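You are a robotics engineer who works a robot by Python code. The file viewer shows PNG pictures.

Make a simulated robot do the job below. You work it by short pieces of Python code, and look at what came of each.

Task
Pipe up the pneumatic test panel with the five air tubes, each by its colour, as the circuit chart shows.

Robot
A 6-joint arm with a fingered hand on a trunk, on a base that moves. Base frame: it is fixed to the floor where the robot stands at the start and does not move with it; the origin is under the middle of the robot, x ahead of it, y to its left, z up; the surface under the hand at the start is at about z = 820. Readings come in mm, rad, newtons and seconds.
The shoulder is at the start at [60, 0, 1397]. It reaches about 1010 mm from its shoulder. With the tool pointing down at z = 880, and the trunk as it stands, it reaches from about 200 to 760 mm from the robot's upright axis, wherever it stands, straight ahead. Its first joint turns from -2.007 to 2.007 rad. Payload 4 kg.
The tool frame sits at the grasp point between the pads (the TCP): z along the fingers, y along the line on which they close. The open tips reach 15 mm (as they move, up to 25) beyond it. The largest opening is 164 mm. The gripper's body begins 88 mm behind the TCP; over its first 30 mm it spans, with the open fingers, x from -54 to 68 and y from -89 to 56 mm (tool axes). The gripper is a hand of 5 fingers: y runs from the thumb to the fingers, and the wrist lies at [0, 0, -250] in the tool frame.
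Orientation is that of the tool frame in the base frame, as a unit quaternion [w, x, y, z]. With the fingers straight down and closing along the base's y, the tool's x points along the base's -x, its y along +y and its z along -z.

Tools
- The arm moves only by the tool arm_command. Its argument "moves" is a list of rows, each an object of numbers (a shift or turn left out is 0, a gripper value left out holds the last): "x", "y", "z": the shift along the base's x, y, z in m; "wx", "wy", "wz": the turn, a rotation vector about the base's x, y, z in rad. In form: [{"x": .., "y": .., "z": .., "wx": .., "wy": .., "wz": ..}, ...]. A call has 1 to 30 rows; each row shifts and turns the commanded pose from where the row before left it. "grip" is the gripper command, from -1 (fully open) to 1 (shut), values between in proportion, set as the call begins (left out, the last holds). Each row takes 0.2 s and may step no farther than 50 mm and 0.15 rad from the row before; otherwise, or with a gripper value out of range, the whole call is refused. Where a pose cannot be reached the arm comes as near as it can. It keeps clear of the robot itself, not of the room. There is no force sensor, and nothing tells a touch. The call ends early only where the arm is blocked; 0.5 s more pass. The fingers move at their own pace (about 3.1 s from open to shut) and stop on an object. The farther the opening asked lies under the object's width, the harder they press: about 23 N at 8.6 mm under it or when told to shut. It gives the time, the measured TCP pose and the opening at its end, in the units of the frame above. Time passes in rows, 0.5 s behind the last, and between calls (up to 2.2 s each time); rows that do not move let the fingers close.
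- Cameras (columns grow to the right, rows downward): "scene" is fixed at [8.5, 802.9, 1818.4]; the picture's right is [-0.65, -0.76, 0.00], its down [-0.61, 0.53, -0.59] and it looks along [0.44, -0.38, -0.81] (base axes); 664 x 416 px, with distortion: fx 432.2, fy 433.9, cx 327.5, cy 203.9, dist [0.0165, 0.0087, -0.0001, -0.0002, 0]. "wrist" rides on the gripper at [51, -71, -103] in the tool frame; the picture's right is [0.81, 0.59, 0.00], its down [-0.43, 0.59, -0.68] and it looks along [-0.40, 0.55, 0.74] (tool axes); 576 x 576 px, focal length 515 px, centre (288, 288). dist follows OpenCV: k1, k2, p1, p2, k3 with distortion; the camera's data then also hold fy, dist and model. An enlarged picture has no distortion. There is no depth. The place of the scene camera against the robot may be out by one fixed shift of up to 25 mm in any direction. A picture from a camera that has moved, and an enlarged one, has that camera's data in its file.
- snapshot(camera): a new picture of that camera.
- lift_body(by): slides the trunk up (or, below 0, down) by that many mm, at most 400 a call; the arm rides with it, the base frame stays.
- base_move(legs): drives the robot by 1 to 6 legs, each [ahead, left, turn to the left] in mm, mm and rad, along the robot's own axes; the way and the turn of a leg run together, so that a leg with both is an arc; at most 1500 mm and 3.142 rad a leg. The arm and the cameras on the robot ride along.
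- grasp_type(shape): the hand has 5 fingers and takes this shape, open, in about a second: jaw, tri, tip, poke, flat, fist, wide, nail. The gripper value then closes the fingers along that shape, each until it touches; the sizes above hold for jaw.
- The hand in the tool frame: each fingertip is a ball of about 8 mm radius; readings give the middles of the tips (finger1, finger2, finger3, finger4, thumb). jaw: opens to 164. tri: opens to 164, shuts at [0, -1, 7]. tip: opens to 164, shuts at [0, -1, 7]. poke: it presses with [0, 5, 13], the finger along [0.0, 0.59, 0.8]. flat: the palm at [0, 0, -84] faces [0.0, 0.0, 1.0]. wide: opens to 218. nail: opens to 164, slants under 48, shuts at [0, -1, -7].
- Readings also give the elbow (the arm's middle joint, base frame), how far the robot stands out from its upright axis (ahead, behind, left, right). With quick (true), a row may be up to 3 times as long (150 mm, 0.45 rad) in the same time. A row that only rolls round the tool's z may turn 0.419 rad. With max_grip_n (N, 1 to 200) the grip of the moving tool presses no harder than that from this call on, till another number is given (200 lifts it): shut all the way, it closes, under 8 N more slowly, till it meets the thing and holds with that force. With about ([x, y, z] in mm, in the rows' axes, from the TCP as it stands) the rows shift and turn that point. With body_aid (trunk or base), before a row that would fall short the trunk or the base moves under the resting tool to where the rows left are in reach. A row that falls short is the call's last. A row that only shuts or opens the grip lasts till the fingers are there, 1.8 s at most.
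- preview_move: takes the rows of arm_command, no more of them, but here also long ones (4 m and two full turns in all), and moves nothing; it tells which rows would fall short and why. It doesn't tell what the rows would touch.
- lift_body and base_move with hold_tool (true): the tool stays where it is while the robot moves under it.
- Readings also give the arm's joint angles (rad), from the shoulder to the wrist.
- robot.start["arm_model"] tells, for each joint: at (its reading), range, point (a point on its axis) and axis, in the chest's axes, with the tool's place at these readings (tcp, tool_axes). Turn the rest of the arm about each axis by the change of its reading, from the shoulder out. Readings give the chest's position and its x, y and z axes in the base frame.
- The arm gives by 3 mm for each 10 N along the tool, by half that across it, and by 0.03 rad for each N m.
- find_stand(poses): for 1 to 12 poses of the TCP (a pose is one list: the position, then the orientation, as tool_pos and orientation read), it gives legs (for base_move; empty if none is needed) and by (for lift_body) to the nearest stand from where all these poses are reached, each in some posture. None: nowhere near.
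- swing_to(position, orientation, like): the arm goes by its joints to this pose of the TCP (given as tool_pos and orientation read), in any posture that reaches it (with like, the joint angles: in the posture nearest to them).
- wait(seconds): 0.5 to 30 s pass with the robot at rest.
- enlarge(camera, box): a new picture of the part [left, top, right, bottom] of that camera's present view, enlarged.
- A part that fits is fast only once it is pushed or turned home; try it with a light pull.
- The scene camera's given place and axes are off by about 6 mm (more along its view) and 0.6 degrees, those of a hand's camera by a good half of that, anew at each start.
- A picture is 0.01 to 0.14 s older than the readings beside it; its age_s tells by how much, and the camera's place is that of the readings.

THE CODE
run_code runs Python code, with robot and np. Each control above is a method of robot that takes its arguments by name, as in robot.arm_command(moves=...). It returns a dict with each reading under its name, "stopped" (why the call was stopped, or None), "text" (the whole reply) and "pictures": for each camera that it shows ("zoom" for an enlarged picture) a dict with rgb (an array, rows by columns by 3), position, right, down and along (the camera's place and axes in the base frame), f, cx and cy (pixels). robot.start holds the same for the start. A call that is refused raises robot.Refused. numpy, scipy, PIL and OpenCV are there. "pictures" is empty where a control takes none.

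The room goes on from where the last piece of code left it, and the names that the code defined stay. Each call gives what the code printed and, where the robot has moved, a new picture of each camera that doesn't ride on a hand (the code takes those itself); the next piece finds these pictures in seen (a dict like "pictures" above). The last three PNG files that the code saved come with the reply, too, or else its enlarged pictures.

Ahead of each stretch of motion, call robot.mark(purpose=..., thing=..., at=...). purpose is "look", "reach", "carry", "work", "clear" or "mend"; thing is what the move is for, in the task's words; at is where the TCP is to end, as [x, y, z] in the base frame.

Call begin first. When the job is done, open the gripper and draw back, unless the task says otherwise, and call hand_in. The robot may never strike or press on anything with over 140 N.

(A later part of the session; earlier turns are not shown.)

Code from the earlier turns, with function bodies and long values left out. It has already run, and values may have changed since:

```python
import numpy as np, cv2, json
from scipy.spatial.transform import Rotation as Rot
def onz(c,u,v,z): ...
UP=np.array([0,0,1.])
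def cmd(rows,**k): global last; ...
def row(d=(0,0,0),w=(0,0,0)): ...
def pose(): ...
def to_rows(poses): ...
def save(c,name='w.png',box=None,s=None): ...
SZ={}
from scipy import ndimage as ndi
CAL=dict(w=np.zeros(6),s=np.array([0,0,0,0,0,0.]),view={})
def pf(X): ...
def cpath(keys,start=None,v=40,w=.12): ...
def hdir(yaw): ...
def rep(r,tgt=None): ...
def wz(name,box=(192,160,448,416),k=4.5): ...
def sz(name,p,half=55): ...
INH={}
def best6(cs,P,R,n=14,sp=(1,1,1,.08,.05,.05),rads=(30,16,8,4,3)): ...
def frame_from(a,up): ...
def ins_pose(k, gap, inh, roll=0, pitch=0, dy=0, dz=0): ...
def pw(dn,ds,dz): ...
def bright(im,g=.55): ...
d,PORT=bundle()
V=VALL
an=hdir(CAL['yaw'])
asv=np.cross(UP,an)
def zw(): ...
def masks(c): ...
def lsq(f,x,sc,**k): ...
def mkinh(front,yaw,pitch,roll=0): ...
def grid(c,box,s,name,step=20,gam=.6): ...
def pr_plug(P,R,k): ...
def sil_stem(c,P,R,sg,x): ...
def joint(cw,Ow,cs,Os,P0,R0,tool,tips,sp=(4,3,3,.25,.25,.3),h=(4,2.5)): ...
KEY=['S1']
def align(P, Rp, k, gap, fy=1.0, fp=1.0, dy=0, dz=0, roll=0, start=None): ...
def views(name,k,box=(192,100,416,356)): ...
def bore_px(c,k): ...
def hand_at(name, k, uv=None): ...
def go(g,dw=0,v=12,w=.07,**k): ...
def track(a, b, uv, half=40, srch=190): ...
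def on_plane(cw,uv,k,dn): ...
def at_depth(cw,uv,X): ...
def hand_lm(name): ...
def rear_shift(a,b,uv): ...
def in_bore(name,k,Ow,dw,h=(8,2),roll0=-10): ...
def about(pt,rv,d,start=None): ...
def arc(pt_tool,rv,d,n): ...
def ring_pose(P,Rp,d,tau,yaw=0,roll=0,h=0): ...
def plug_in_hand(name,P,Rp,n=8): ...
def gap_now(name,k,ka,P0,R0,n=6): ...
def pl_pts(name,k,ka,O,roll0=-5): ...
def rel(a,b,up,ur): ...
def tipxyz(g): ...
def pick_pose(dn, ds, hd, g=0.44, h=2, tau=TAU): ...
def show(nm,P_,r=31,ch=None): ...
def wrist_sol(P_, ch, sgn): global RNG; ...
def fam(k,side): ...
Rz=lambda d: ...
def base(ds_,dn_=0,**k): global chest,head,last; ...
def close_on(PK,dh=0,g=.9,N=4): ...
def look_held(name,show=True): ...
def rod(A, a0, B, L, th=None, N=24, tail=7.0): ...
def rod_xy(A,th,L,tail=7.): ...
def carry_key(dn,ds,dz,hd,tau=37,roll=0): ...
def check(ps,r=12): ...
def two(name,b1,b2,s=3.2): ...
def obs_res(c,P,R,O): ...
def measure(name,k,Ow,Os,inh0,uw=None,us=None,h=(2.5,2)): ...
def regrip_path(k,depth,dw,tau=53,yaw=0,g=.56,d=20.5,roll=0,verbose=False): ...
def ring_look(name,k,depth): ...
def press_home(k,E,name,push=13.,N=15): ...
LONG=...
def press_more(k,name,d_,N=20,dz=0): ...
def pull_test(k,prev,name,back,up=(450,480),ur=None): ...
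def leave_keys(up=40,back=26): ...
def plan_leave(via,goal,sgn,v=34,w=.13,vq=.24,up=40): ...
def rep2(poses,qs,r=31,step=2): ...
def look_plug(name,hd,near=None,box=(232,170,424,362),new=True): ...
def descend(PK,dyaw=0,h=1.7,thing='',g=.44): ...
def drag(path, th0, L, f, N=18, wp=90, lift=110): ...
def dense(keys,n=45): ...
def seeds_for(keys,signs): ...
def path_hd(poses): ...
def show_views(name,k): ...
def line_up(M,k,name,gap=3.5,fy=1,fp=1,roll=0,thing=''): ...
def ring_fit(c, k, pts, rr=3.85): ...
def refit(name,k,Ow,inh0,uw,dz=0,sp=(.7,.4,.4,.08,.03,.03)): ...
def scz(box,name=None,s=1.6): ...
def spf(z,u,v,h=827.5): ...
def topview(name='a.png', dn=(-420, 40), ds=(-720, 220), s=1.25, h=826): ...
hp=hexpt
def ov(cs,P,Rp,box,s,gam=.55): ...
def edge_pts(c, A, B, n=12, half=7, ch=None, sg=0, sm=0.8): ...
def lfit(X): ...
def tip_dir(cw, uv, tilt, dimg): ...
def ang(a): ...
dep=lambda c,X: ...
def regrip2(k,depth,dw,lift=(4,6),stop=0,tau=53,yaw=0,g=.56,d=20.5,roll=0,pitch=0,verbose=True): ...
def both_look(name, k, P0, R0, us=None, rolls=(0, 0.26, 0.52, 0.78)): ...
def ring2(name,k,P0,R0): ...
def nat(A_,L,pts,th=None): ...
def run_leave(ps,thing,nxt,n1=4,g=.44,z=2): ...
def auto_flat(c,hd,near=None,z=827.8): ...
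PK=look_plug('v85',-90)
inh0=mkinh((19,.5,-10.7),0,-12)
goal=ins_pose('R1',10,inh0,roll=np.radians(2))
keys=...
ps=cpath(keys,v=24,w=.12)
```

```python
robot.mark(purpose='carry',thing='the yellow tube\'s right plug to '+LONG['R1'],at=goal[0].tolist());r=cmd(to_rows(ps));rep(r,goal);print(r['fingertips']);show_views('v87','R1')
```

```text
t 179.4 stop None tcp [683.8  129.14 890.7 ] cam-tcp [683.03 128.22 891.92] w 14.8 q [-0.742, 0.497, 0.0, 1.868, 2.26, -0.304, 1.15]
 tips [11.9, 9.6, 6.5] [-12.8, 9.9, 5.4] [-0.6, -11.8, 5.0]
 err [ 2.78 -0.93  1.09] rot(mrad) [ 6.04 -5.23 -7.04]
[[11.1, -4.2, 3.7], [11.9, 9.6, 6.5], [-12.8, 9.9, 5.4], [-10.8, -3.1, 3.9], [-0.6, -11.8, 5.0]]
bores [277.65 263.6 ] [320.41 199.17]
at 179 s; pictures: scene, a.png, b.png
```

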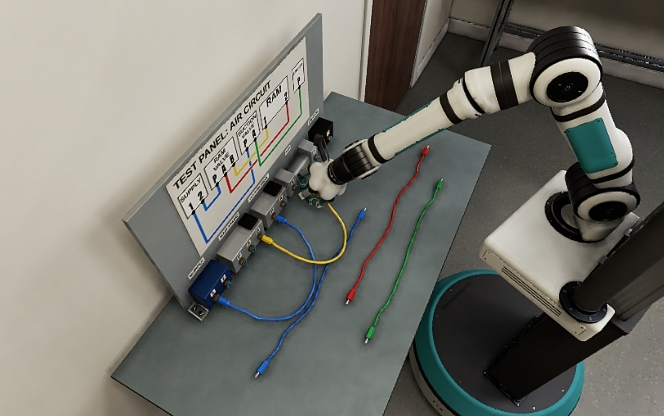

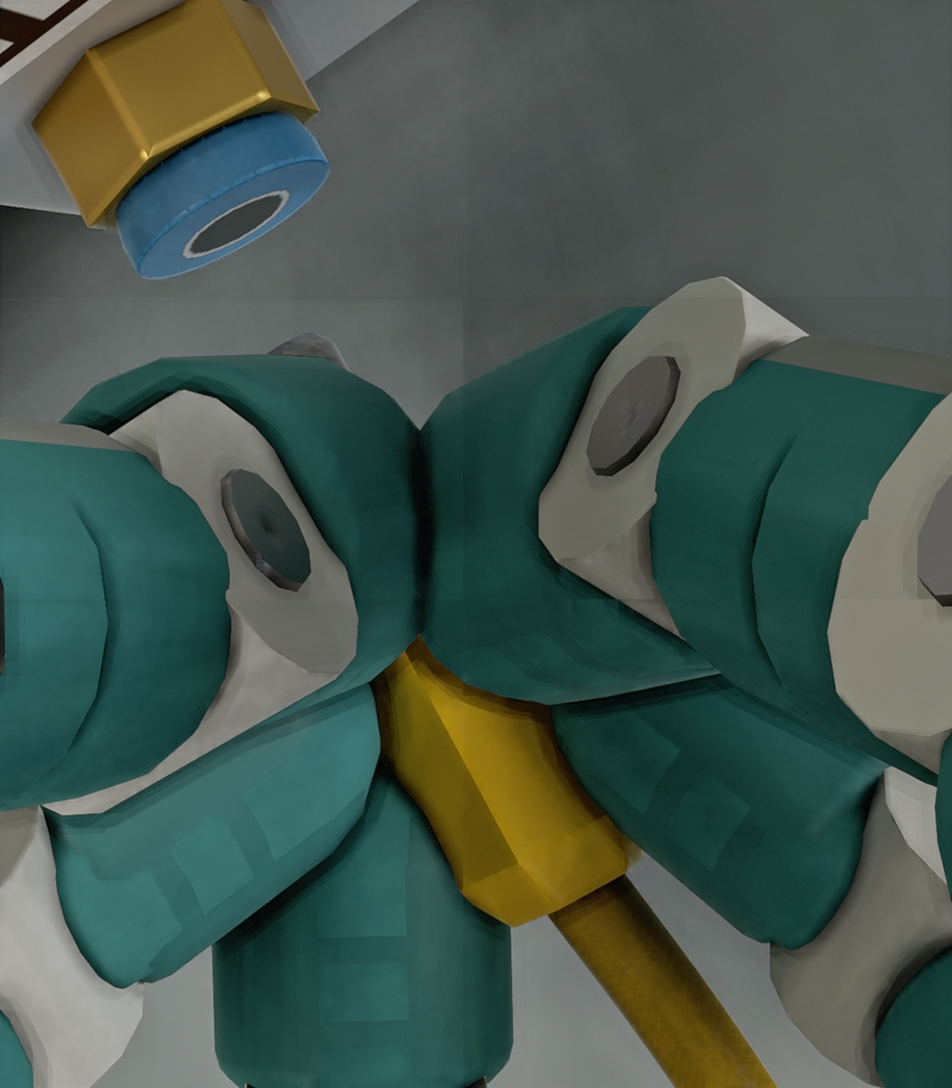

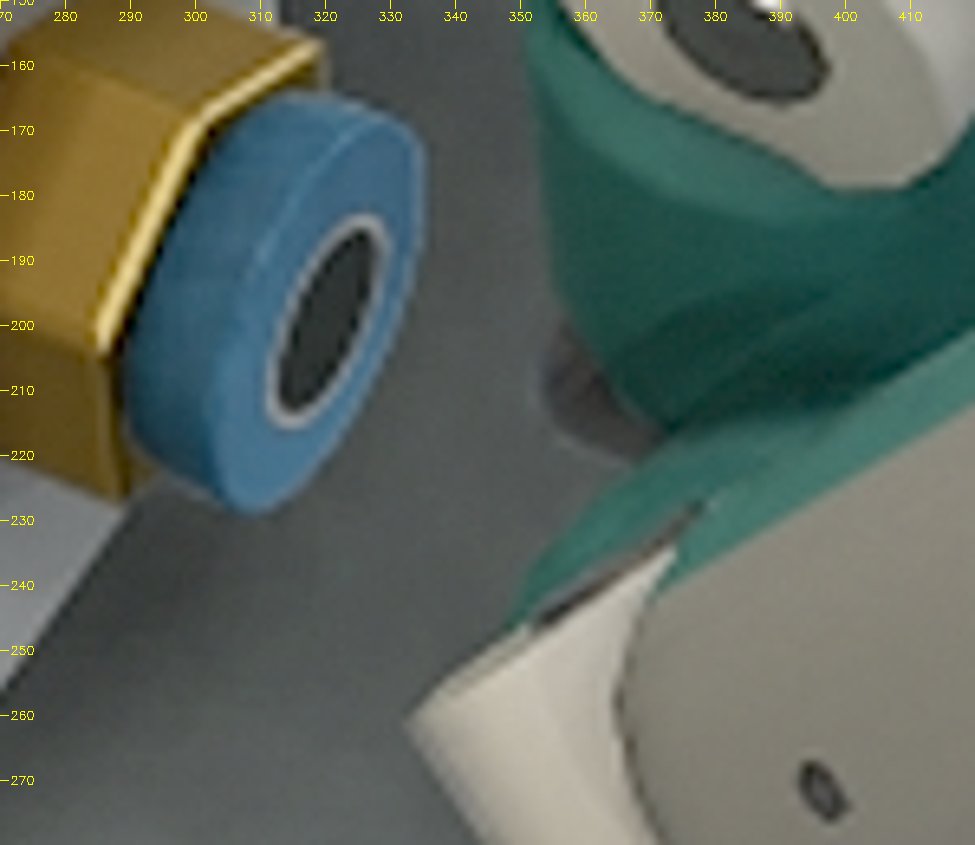

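```python
two('v87',(300,370,440,470),(470,800,780,1110),3.0);grid(SZ['v87'],(335,180,395,240),12,'b.png',5,.55)
```

```text
at 179 s; pictures: a.png, b.png
```

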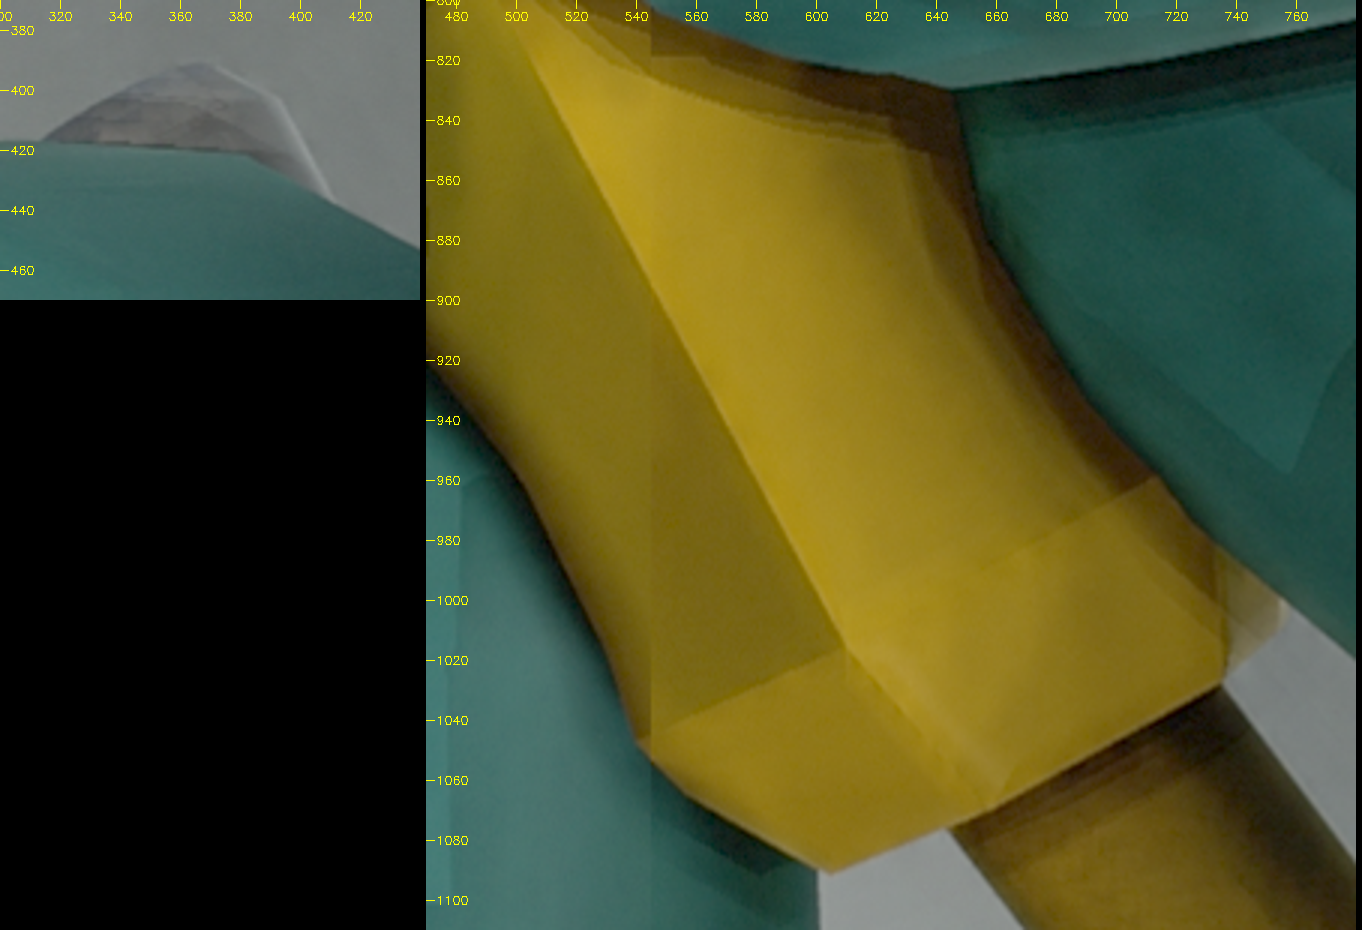

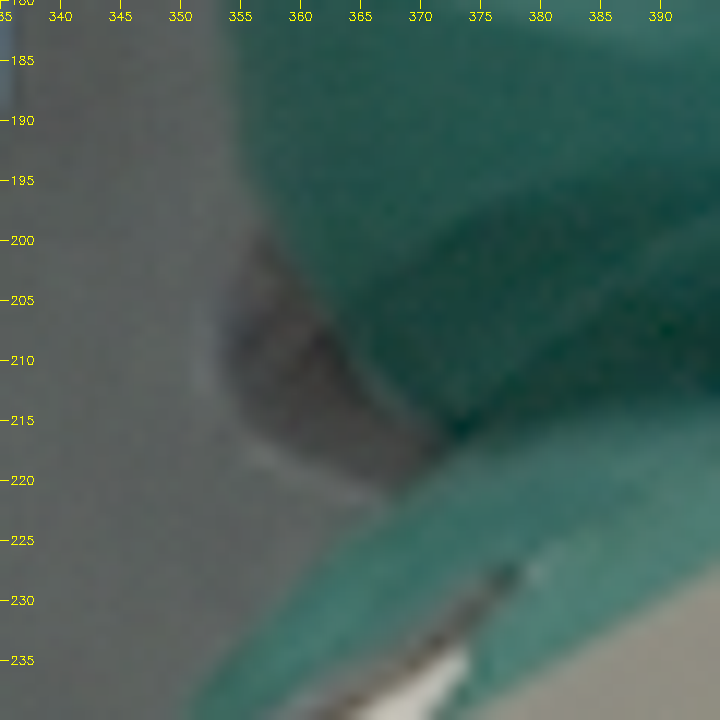

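```python
Ow=[('s',1,[(397,410),(410,435)],1.5),('e',(340,399),1.5),('p',hp(-28,60,5),(605,1091),2),('p',hp(-28,120,5),(657,1070),2),('p',hp(-28,180,5),(736,1028),2),('p',hp(-24,60,7.5),(540,1047),3),('p',hp(-24,120,7.5),(610,1016),2.5),
    ('l',(hp(-24,120,7.5),hp(-24,180,7.5)),[(712,959)],2.),('l',(hp(-24,120,7.5),hp(0,120,7.5)),[(509,830)],1.5)]
Os=[('s',-1,[(359,219.5),(365,222)],1.),('e',(352.6,205),1.2)]
_joint=joint
def joint(cw,Ow,cs,Os,P0,R0,tool,tips,sp=(4,3,3,.25,.25,.3),h=(4,2.5)):
    piv=np.array([-19,0,0.]);mk=lambda x:(lambda Rr:(P0+R0@(x[:3]+piv)-Rr@piv,Rr))(R0@Rot.from_rotvec(x[3:6]).as_matrix())
    los=PORT[KEY[0]]-cw['position'];los/=np.linalg.norm(los);mid=tool[0]+tool[1]@(np.array(tips[1])+np.array(tips[2]))/2
    def f(x):
        P,R=mk(x);c2=dict(cw);c2['position']=cw['position']+los*x[6];m=frame_from(R[:,0],UP).T@(mid+los*x[6]-P)
        return np.r_[obs_res(c2,P,R,Ow),obs_res(cs,P,R,Os) if Os else [],x[:6]/np.array(sp),x[6]/1.,m[1]/1.,(m[2]-h[0])/h[1]]
    o=lsq(f,np.zeros(7),[.3,.3,.3,.02,.02,.02,.3]);P,R=mk(o.x);C=np.linalg.pinv(o.jac.T@o.jac)
    print('res',o.fun.round(1));print('sd',np.sqrt(np.diag(C)).round(2),'dlos',o.x[6].round(2));return P,R,los*o.x[6]
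M=measure('v87','R1',Ow,Os,mkinh((17,0,-10),0,-12,-25),h=(2,2))
```

```text
bore px [277.6 263.6] offset [-0.3  0.7  0.2]
res [-0.  -0.3  0.8 -0.1  0.5  0.   0.  -0.7 -1.8  1.  -0.1  0.2 -0.5  0.2 -0.5  0.2  0.3  0.  -0.1 -0.   0.6 -0.4  0.   0.  -1.5 -0.6  0.3]
sd [0.1  0.4  0.39 0.01 0.01 0.01 0.37] dlos -1.54
tip rel port (in,left,up) [-9.5 -0.1  3.7] yaw(left+),pitch(down+),roll [ -0.4   0.4 -31.8]
front(level frame) [ 17.11   1.12 -10.  ] tip [30.35  1.12 -7.34] yaw,pitch(down+),roll [ -0.01 -11.35 -30.1 ]
   finger 1 in plug frame [-18.82 -12.42  -4.55]
   finger 2 in plug frame [-19.71   8.59   8.46]
   finger 4 in plug frame [-2.3  -8.47 13.57]
at 179 s; pictures: a.png
```

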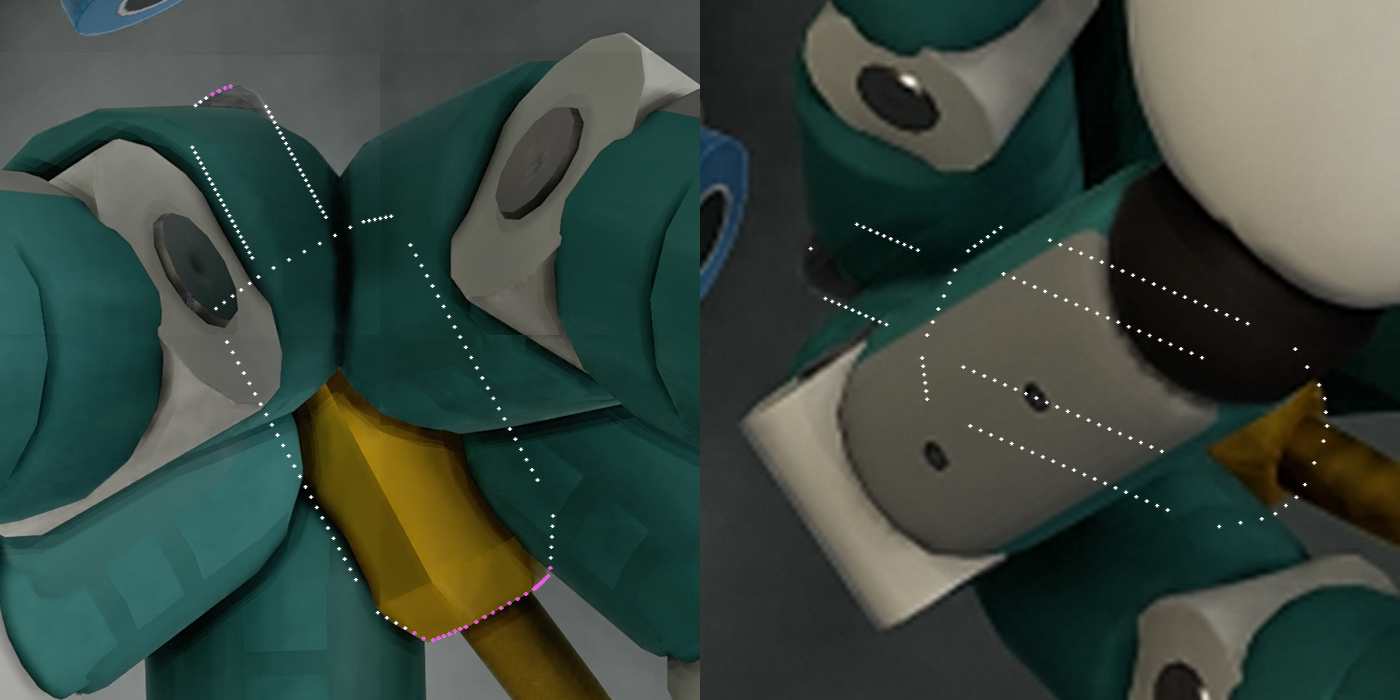

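```python
line_up(M,'R1','v88',3,0,0,0,thing='the yellow tube\'s right plug');save(grid(V['v88'],(150,190,500,520),3,None,20,.6),'a.png',s=1)
```

```text
5 rows; j5 [np.float64(2.27), np.float64(2.28)] j6 [np.float64(-0.31), np.float64(-0.31)] end [-0.74  0.53  1.83  2.28 -0.31  1.12] err 0.0 min clear (np.float64(10.5), 'th', 'R1')
every row is in reach

t 180.3 stop None tcp [689.16 127.73 886.2 ] cam-tcp [689.92 127.41 886.29] w 14.8 q [-0.738, 0.518, 0.0, 1.85, 2.253, -0.3, 1.155]
 tips [11.9, 9.6, 6.5] [-12.8, 9.9, 5.4] [-0.6, -11.8, 5.0]
[[11.1, -4.2, 3.7], [11.9, 9.6, 6.5], [-12.8, 9.9, 5.4], [-10.8, -3.1, 3.9], [-0.6, -11.8, 5.0]]
bores [284.43 344.4 ] [320.47 198.89]
at 182 s; pictures: scene, b.png, a.png
```

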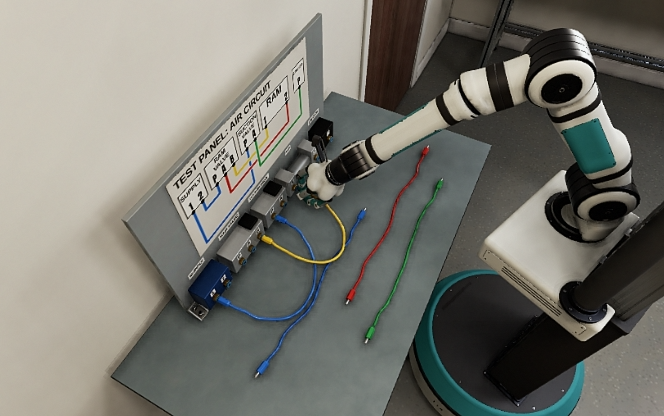

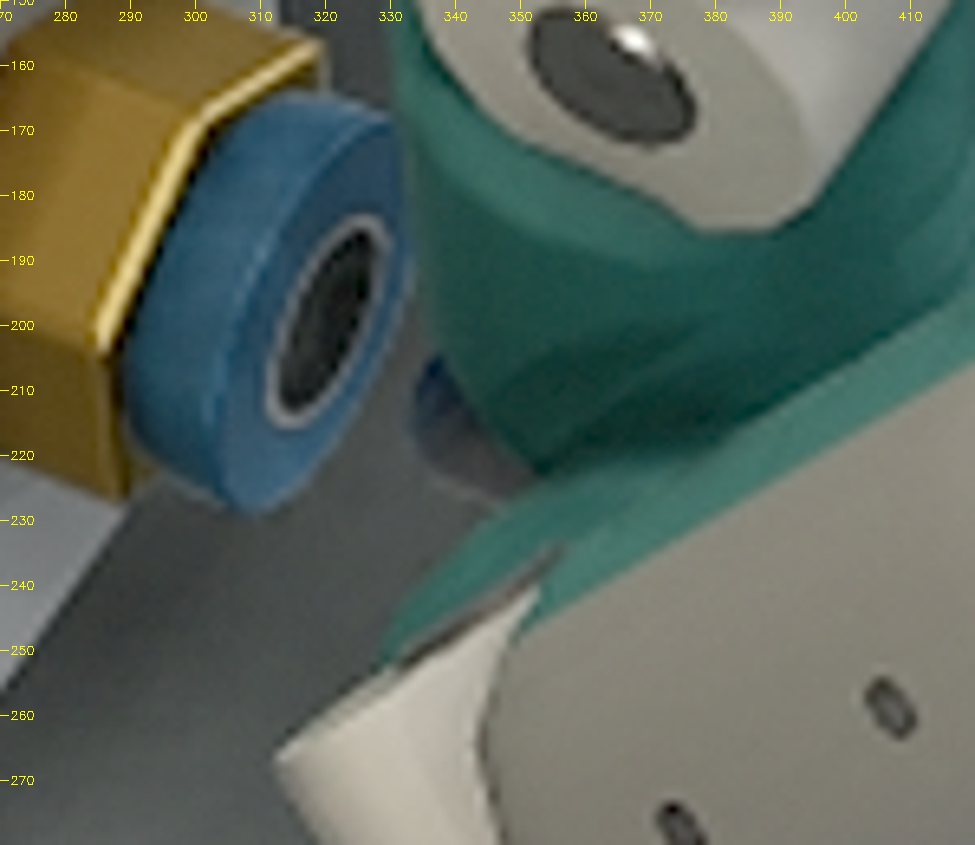

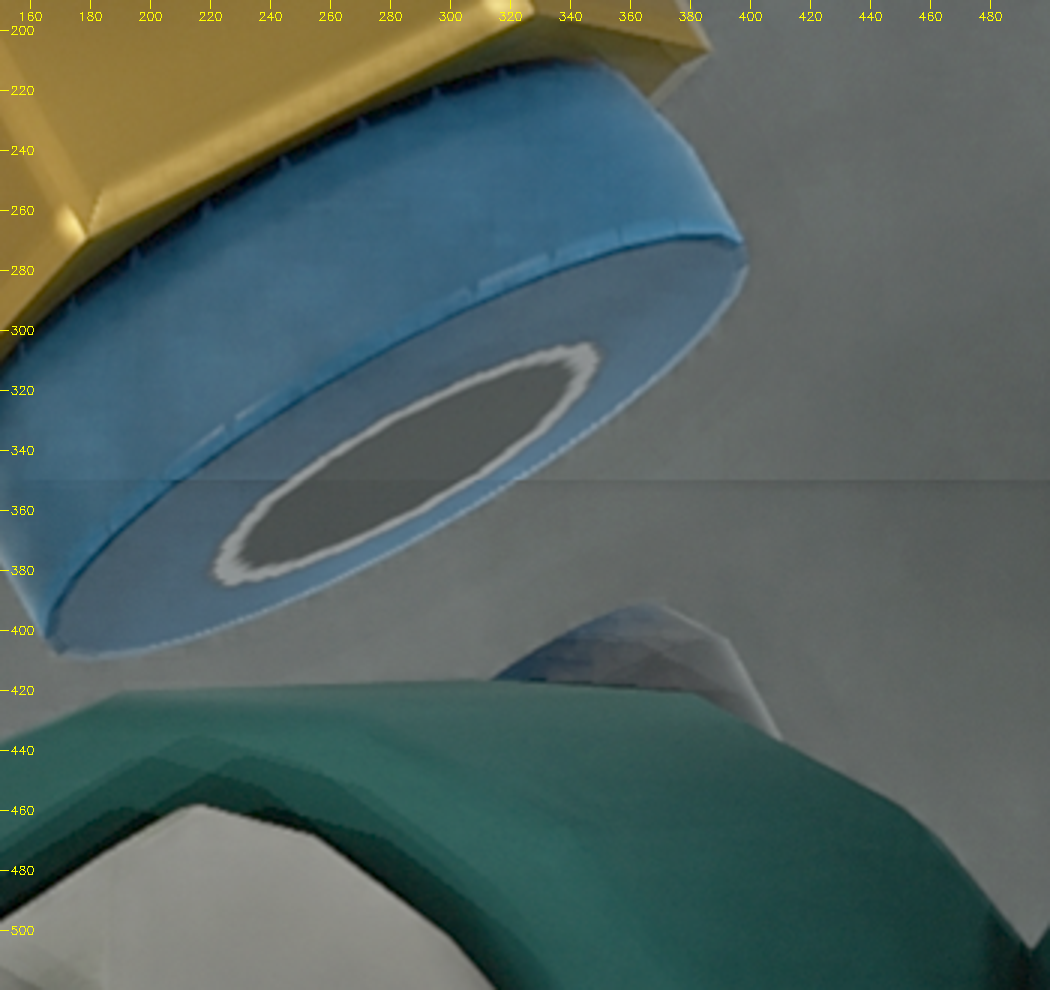

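```python
def shiftO(O,d): return [(o[0],o[1],[tuple(np.array(u)+d) for u in o[2]],o[3]) if o[0] in'sl' else ((o[0],tuple(np.array(o[1])+d),o[2]) if o[0]=='e' else (o[0],o[1],tuple(np.array(o[2])+d),o[3])) for o in O]
def strack(a,b,uv,half=14,srch=45):
    f=lambda c:cv2.GaussianBlur(c['rgb'].astype(np.float32),(0,0),.8);A,B=f(SZ[a]),f(SZ[b]);u,v=uv;T=A[v-half:v+half,u-half:u+half];Mm=cv2.matchTemplate(B[v-half-srch:v+half+srch,u-half-srch:u+half+srch],T,cv2.TM_CCOEFF_NORMED);Mm=cv2.resize(Mm,None,fx=8,fy=8,interpolation=cv2.INTER_CUBIC);y,x=np.unravel_index(Mm.argmax(),Mm.shape);return (np.array([x,y])+.5)/8-.5-srch,Mm.max()
d,sc=strack('v87','v88',(366,215));print(d,sc);print(track('v87','v88',(620,1050),40,30))
M=measure('v88','R1',Ow,shiftO(Os,d),INH['v87'],h=(2,2))
```

```text
[-20.44   5.69] 0.95317197
(array([ 620, 1050]), 0.99)
bore px [284.4 344.4] offset [-1.8  1.4  0.1]
res [ 0.  -0.3  0.7 -0.1  0.5  0.   0.  -0.7 -1.8  1.  -0.1  0.3 -0.5  0.2 -0.7  0.2  0.3  1.  -0.1 -0.3  0.3  0.  -0.  -0.  -1.3 -0.6  0.3]
sd [0.1  0.44 0.35 0.01 0.01 0.01 0.37] dlos -1.35
tip rel port (in,left,up) [-4.  -0.1 -2. ] yaw(left+),pitch(down+),roll [ -0.5   0.3 -31.7]
front(level frame) [17.11  1.11 -9.95] tip [30.34  1.1  -7.26] yaw,pitch(down+),roll [ -0.05 -11.48 -30.08]
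   finger 1 in plug frame [-18.81 -12.42  -4.55]
   finger 2 in plug frame [-19.72   8.59   8.45]
   finger 4 in plug frame [-2.28 -8.43 13.54]
at 182 s; pictures: a.png
```

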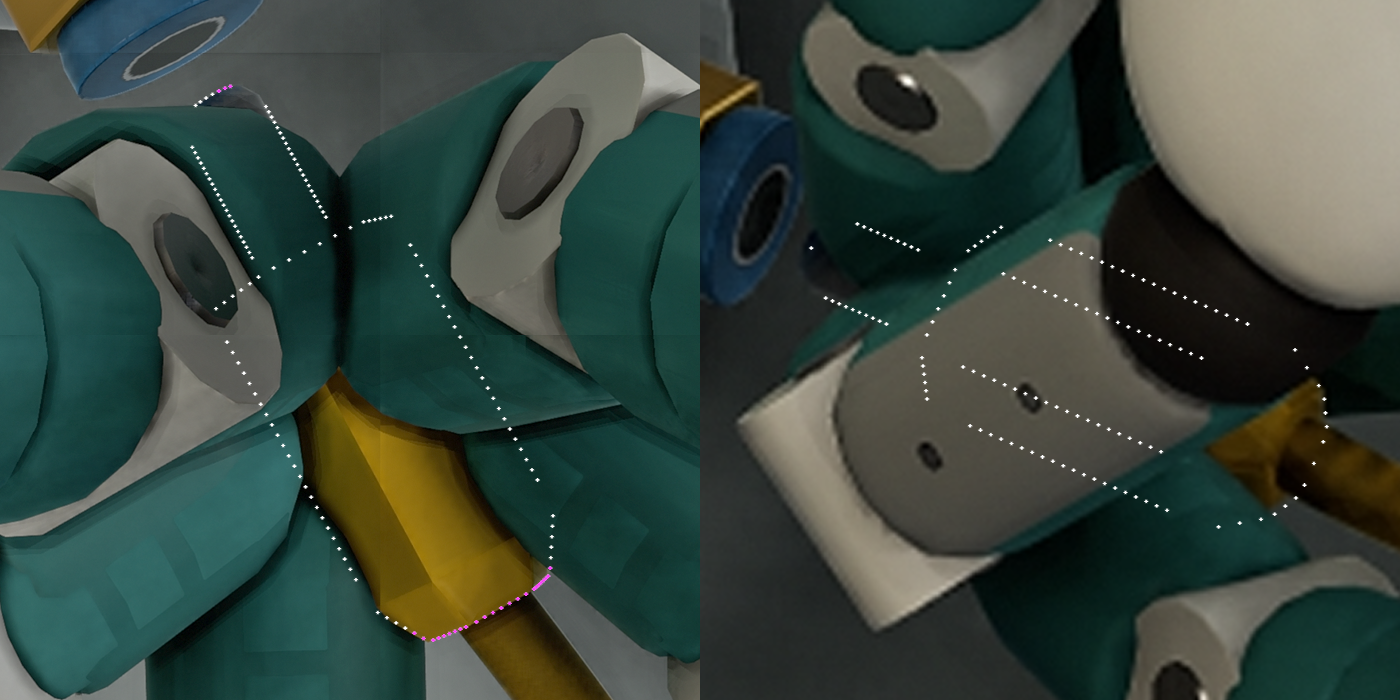

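```python
def nudge(d,k,name,prev,Ow,Os0,ref,uv,h=(2,2),uw=None):
    p,R=pose();r=cmd([row(np.array(d)*.6),row(np.array(d)*.4)]);print('moved',(pf(pose()[0])-pf(p)).round(1),r['fingertips'][1:3]);views(name,k);dd,sc=strack(ref,name,uv);print(dd,sc,track(ref,name,(620,1050),40,30))
    return measure(name,k,Ow,shiftO(Os0,dd),INH[prev],h=h,uw=uw,us=bore_px(SZ[ref],k))
M=nudge(UP*1.5+an*2.3,'R1','v89','v88',Ow,Os,'v87',(366,215))
```

```text
moved [[-0.1  1.1  1.9]] [[11.9, 9.6, 6.5], [-12.8, 9.9, 5.4]]
[-25.69   1.56] 0.91383475 (array([ 619, 1049]), 0.99)
bore px [303.2 356.8] offset [-1.2  0.3 -0.2]
res [ 0.1 -0.2  0.7 -0.2  0.5  0.  -0.  -0.7 -1.8  0.9 -0.   0.3 -0.6  0.2 -0.9  0.1  0.2  1.9 -0.1 -0.3  0.2  0.  -0.  -0.  -1.1 -0.6  0.3]
sd [0.1  0.44 0.36 0.01 0.01 0.01 0.37] dlos -1.08
tip rel port (in,left,up) [-3.1  0.1 -0.8] yaw(left+),pitch(down+),roll [ -0.4   0.1 -31.6]
front(level frame) [17.11  1.1  -9.91] tip [30.34  1.08 -7.2 ] yaw,pitch(down+),roll [ -0.08 -11.57 -30.05]
   finger 1 in plug frame [-18.81 -12.42  -4.55]
   finger 2 in plug frame [-19.73   8.6    8.45]
   finger 4 in plug frame [-2.26 -8.4  13.52]
at 183 s; pictures: scene, a.png
```

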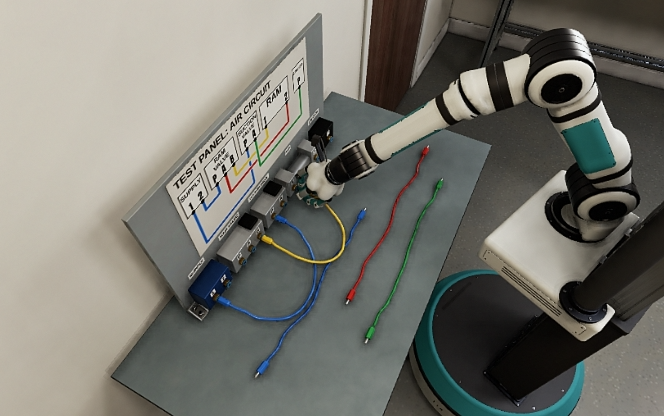

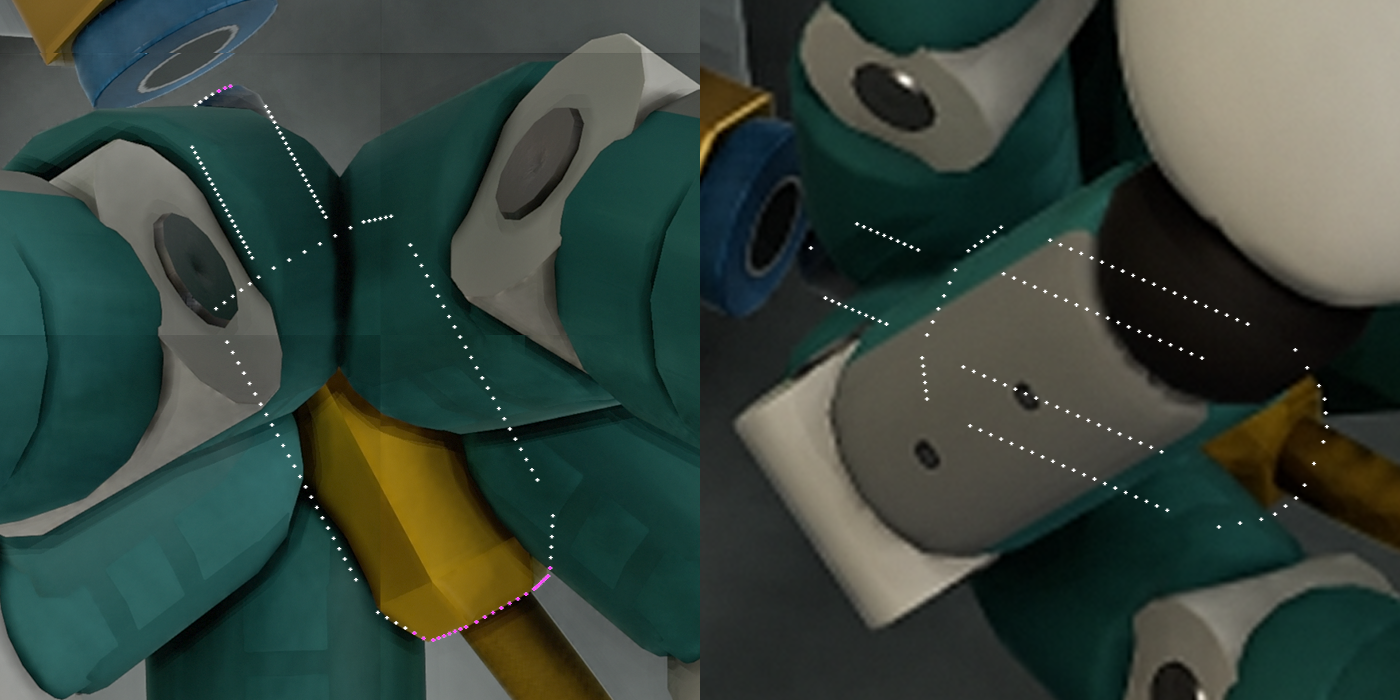

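```python
views('v89','R1');dd,sc=strack('v87','v89',(366,215));print(dd,sc);M=measure('v89','R1',Ow,shiftO(Os,dd),INH['v88'],h=(2,2),us=bore_px(SZ['v87'],'R1'))
```

```text
[-25.69   1.56] 0.91524136
bore px [303.5 359.3] offset [-1.1  0.2 -0.2]
res [ 0.1 -0.3  0.7 -0.2  0.5 -0.  -0.  -0.7 -1.8  1.  -0.   0.3 -0.5  0.2 -0.8  0.1  0.2  1.6 -0.1 -0.3  0.2  0.  -0.  -0.  -1.1 -0.6  0.3]
sd [0.1  0.44 0.35 0.01 0.01 0.01 0.37] dlos -1.05
tip rel port (in,left,up) [-3.   0.  -0.9] yaw(left+),pitch(down+),roll [ -0.4   0.2 -31.6]
front(level frame) [17.11  1.11 -9.94] tip [30.34  1.09 -7.24] yaw,pitch(down+),roll [ -0.06 -11.52 -30.06]
   finger 1 in plug frame [-18.81 -12.42  -4.55]
   finger 2 in plug frame [-19.72   8.59   8.45]
   finger 4 in plug frame [-2.27 -8.43 13.53]
at 183 s; pictures: a.png
```

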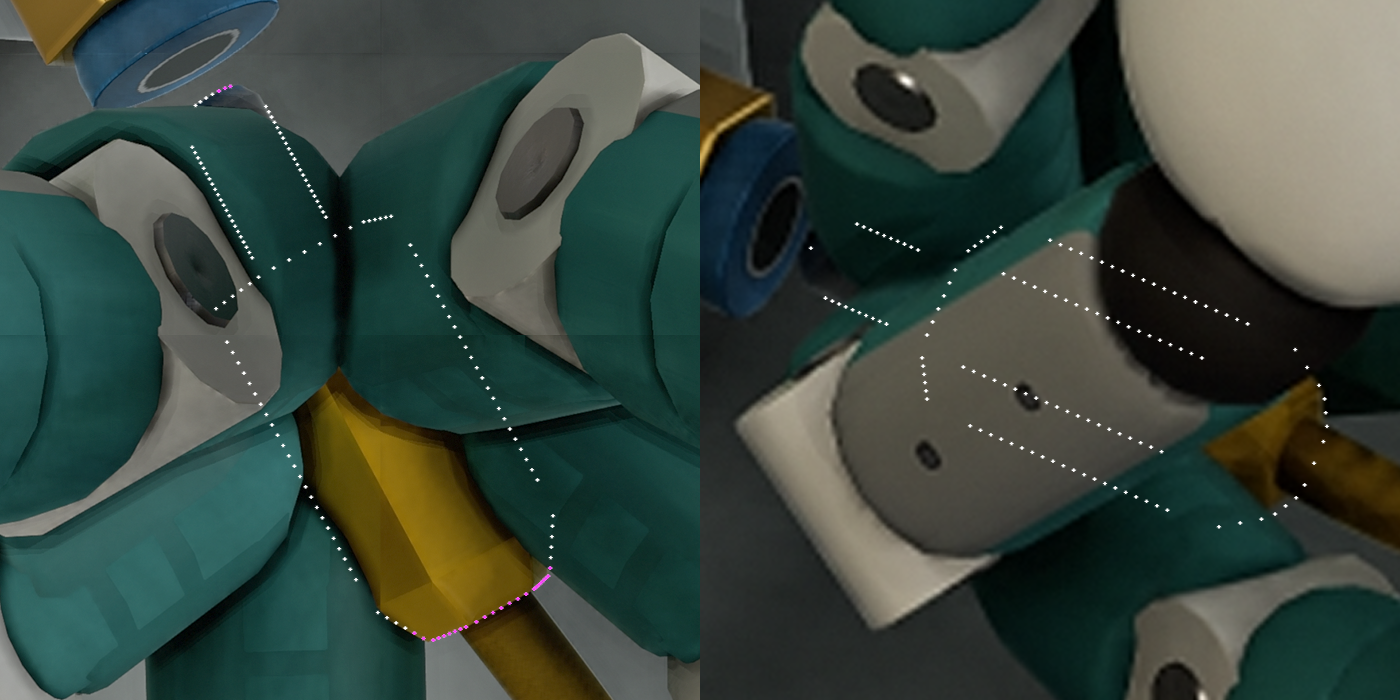

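```python
p,R=pose();robot.mark(purpose='work',thing='push the yellow tube into '+LONG['R1'],at=(p+an*11).tolist())
r=cmd([row(an*2+UP*.6)]+[row(an*2.25)]*4);print(r['fingertips'],pf(pose()[0])-pf(p));c,z=views('v90','R1');rear_shift('v89','v90',(620,1050));print(track('v89','v90',(330,215),30,190))
save(np.hstack([bright(c['rgb'][200:1150,200:800],.7),cv2.resize(bright(z['rgb'][120:310,250:450],.6),(1000,950),interpolation=cv2.INTER_CUBIC)]),'a.png',s=.8)
```

```text
[[11.1, -4.2, 3.7], [12.4, 11.2, 6.3], [-13.1, 10.7, 6.2], [-10.8, -3.1, 3.9], [-1.0, -11.4, 5.2]] [[ 9.2  -1.05  0.27]]
rear moved px [9. 9.] 0.94 mm [0.5 0.5]
(array([402, 363]), 0.98)
at 185 s; pictures: scene, a.png
```

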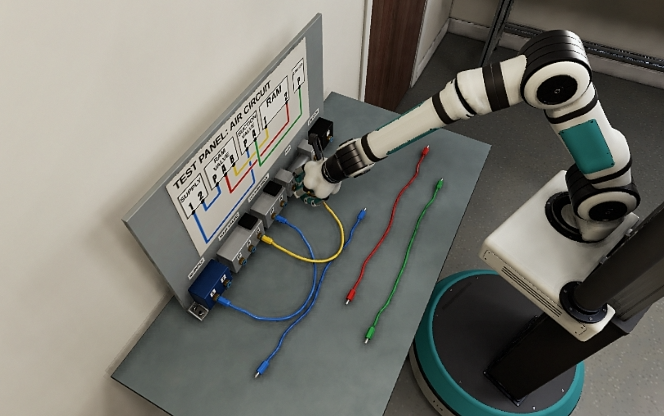

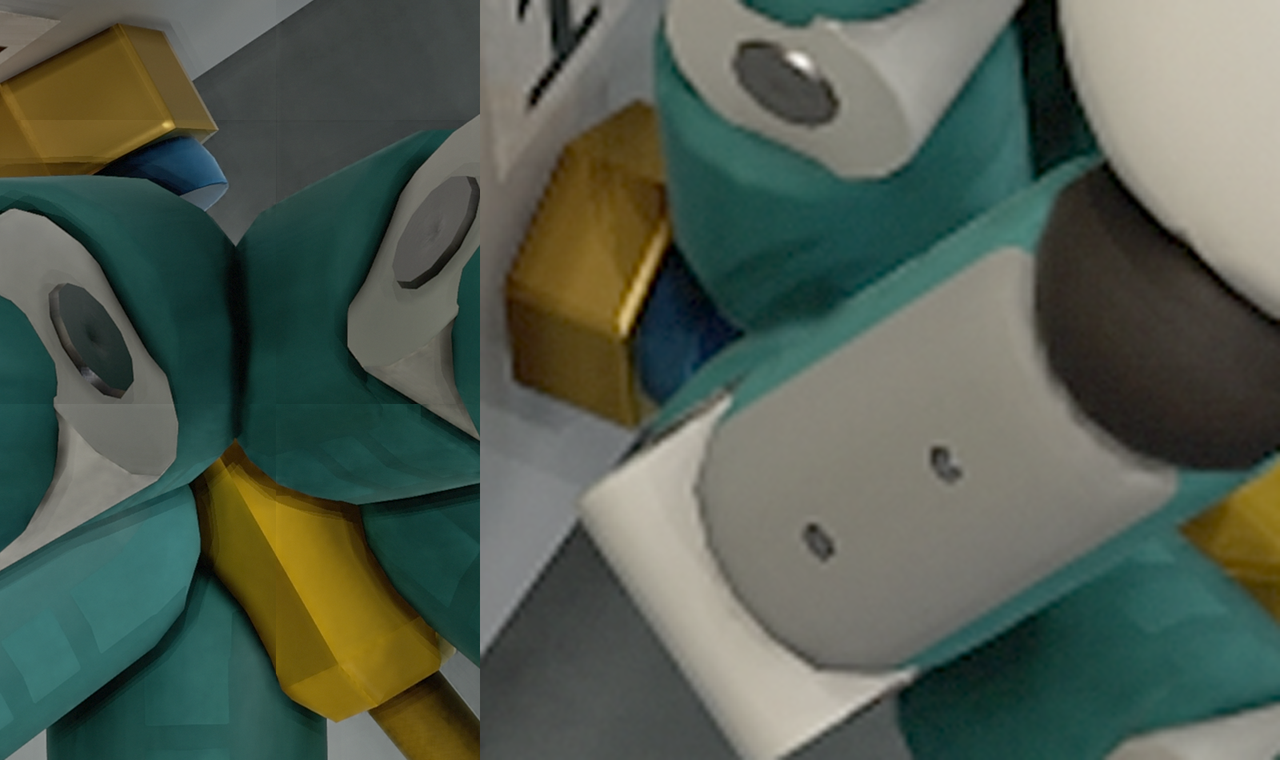

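```python
ps,goal,ok=regrip_path('R1',6,M[4],tau=53,yaw=0,g=.56,verbose=True)
```

```text
[ 2.33 -0.32  1.07] 0.0 (np.float64(3.2), 'th', 'R1') [-19. -14.   2.]
[ 2.3  -0.31  1.1 ] 0.0 (np.float64(7.8), 'th', 'box5') [-21. -14.   6.]
[ 2.14 -0.29  1.26] 0.0 (np.float64(4.7), 'th', 'box5') [-24. -15.   9.]
[ 1.98 -0.27  1.42] 0.0 (np.float64(4.3), 'th', 'box5') [-29. -17.   6.]
[ 1.63 -0.26  1.78] 0.0 (np.float64(9.0), 'th', 'box5') [-32. -17.   5.]
[ 1.17 -0.31  2.25] 0.0 (np.float64(15.1), 'th', 'box5') [-35. -16.  -0.]
[ 0.92 -0.38  2.5 ] 0.0 (np.float64(12.7), 'th', 'R1') [-34. -15.  -8.]
[ 0.84 -0.42  2.59] 0.0 (np.float64(8.8), 'th', 'R1') [-33. -15. -14.]
[ 0.8  -0.43  2.63] 0.0 (np.float64(7.1), 'th', 'R1') [-33. -15. -17.]
9 rows (np.float64(3.2), 'th', 'R1') [ 0.8  -0.43  2.63] every row is in reach
at 185 s; pictures: scene
```

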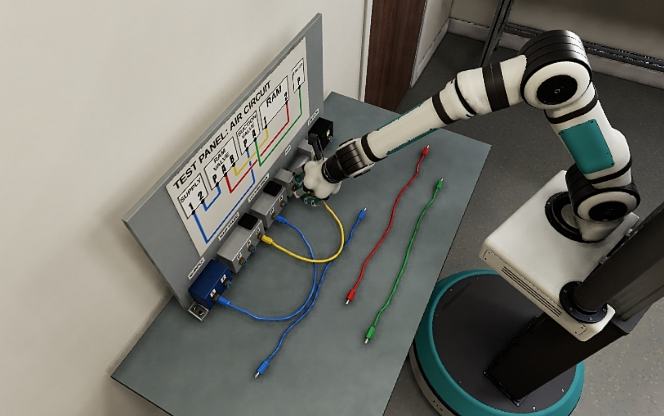

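```python
robot.mark(purpose='reach',thing='grip the yellow plug in '+LONG['R1']+' for pressing',at=goal[0].tolist())
r=cmd(to_rows(ps),grip=.56);rep(r);print(r['fingertips']);E=ring_look('v91','R1',6)
```

```text
t 186.8 stop None tcp [687.51 129.8  881.5 ] cam-tcp [688.72 129.73 880.94] w 36.2 q [-0.77, 0.532, 0.0, 2.035, 0.799, -0.442, 2.632]
 tips [14.9, 19.2, 6.3] [-15.7, 20.7, 7.1] [-0.7, -26.5, 6.7]
[[24.5, -7.8, 6.1], [14.9, 19.2, 6.3], [-15.7, 20.7, 7.1], [-25.3, -7.6, 6.7], [-0.7, -26.5, 6.7]]
score 71 centre off [0.7 1.1 2.4] tip rel port (in,left,up) [ 7.4  0.3 -0.6] yaw(left+),pitch(down+),roll [ 2.9 -6.5 24.6]
at 187 s; pictures: scene, a.png
```

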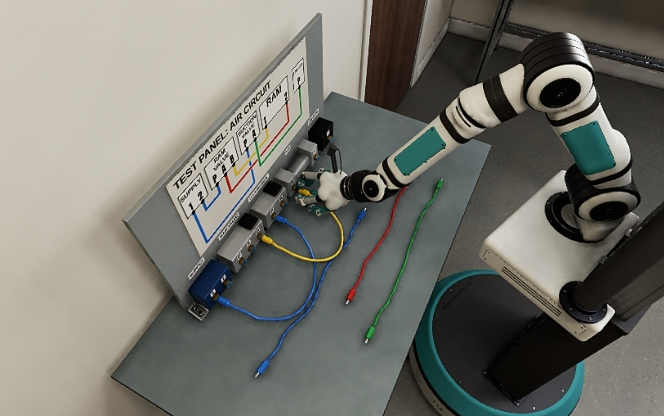

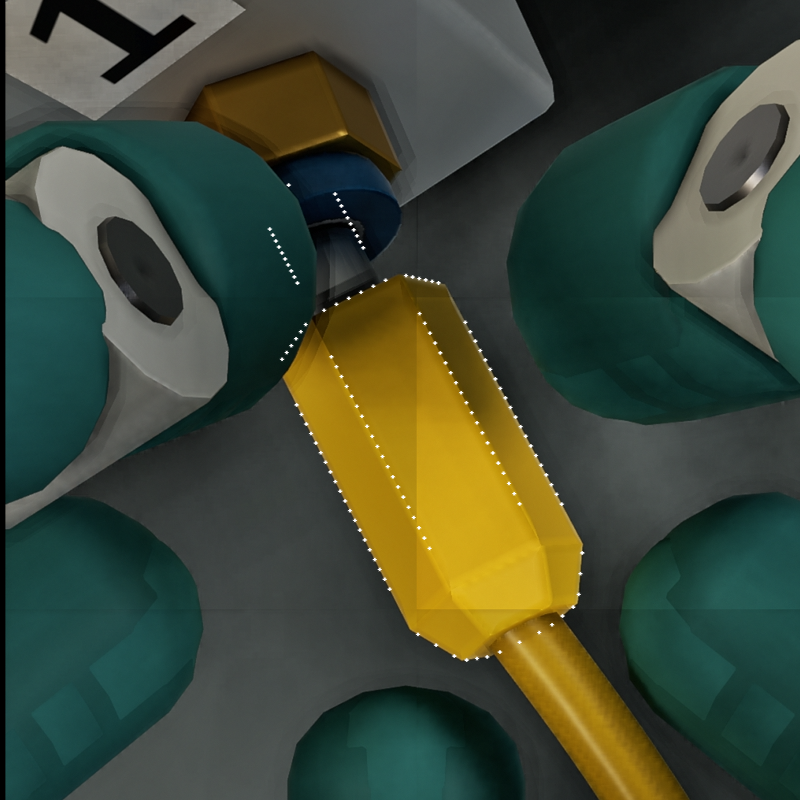

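```python
def press_home(k,E,name,push=16.5,N=18):
    e,P_,R_=E;a=R_[:,0];cor=-asv*(e[1]-(a@asv)*22)-UP*(e[2]-a[2]*22)-an*e[0]*.5
    p,R=pose();robot.mark(purpose='work',thing='press the tube home in '+LONG[k],at=(p+an*7).tolist())
    r=cmd([row(cor*.7),row(cor*.3),row(UP*.5),row(UP*1.)]+[row(an*push/6)]*6,grip=1,max_grip_n=N);rep(r);d=pf(pose()[0])[0]-pf(p)[0];print(r['fingertips'],'moved',d.round(1),'asked',(pf(PORT['S1']+cor+UP*1.5+an*push)[0]).round(1))
    flush_view(k,name);return d
def flush_view(k,name):
    c=wz(name,(176,60,420,364),4.5);z=sz(name,PORT[k]-an*10,28);save(np.hstack([bright(V['v82']['rgb'][420:1180,280:800],.7),bright(c['rgb'][420:1180,280:800],.7),cv2.resize(bright(z['rgb'][90:310,200:440],.7),(829,760),interpolation=cv2.INTER_CUBIC)]),'a.png',s=.8)
d=press_home('R1',E,'v92')
```

```text
t 189.9 stop None tcp [697.8  130.19 882.2 ] cam-tcp [698.82 129.89 883.31] w 11.3 q [-0.761, 0.552, 0.0, 1.997, 0.826, -0.419, 2.597]
 tips [9.4, 15.0, 6.2] [-9.3, 11.7, 6.5] [-0.3, -9.2, 5.5]
[[11.3, -2.7, 5.0], [9.4, 15.0, 6.2], [-9.3, 11.7, 6.5], [-9.6, -1.3, 6.1], [-0.3, -9.2, 5.5]] moved [10.1  0.3  2.4] asked [16.2  0.   1.6]
at 190 s; pictures: scene, a.png
```

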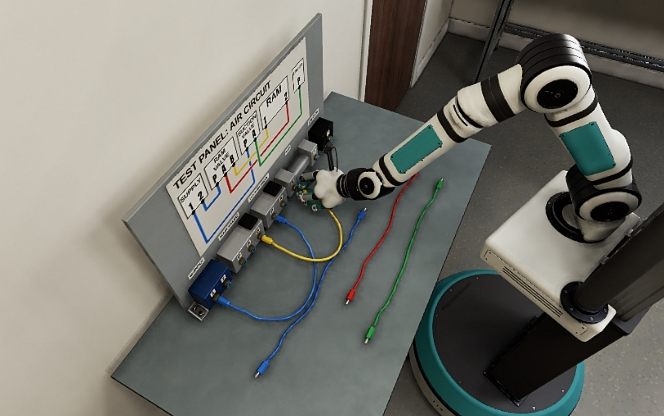

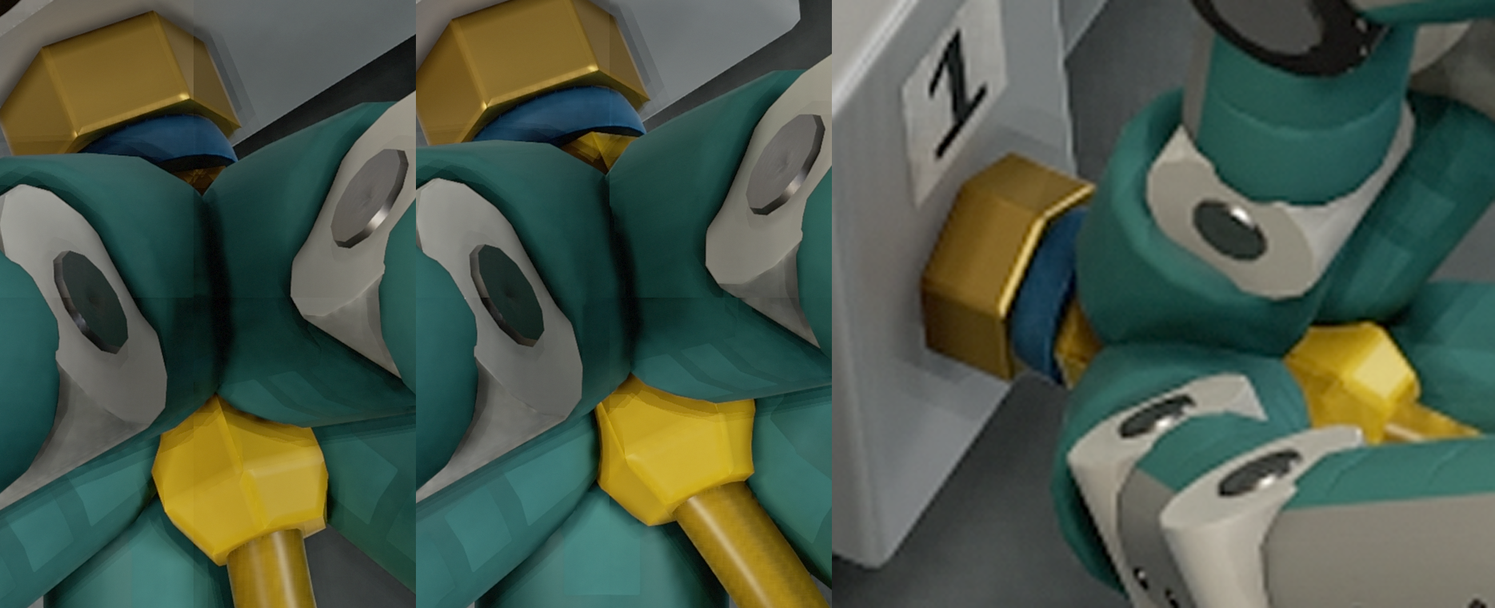

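```python
pull_test('R1','v92','v93',10.6,(470,490),(560,1040))
```

```text
moved [-2.2 -1.1  0.2] of -10.6
port px [ -8 -14] 1.0 plug px [ -6 -18] 0.99
at 191 s; pictures: scene, a.png
```

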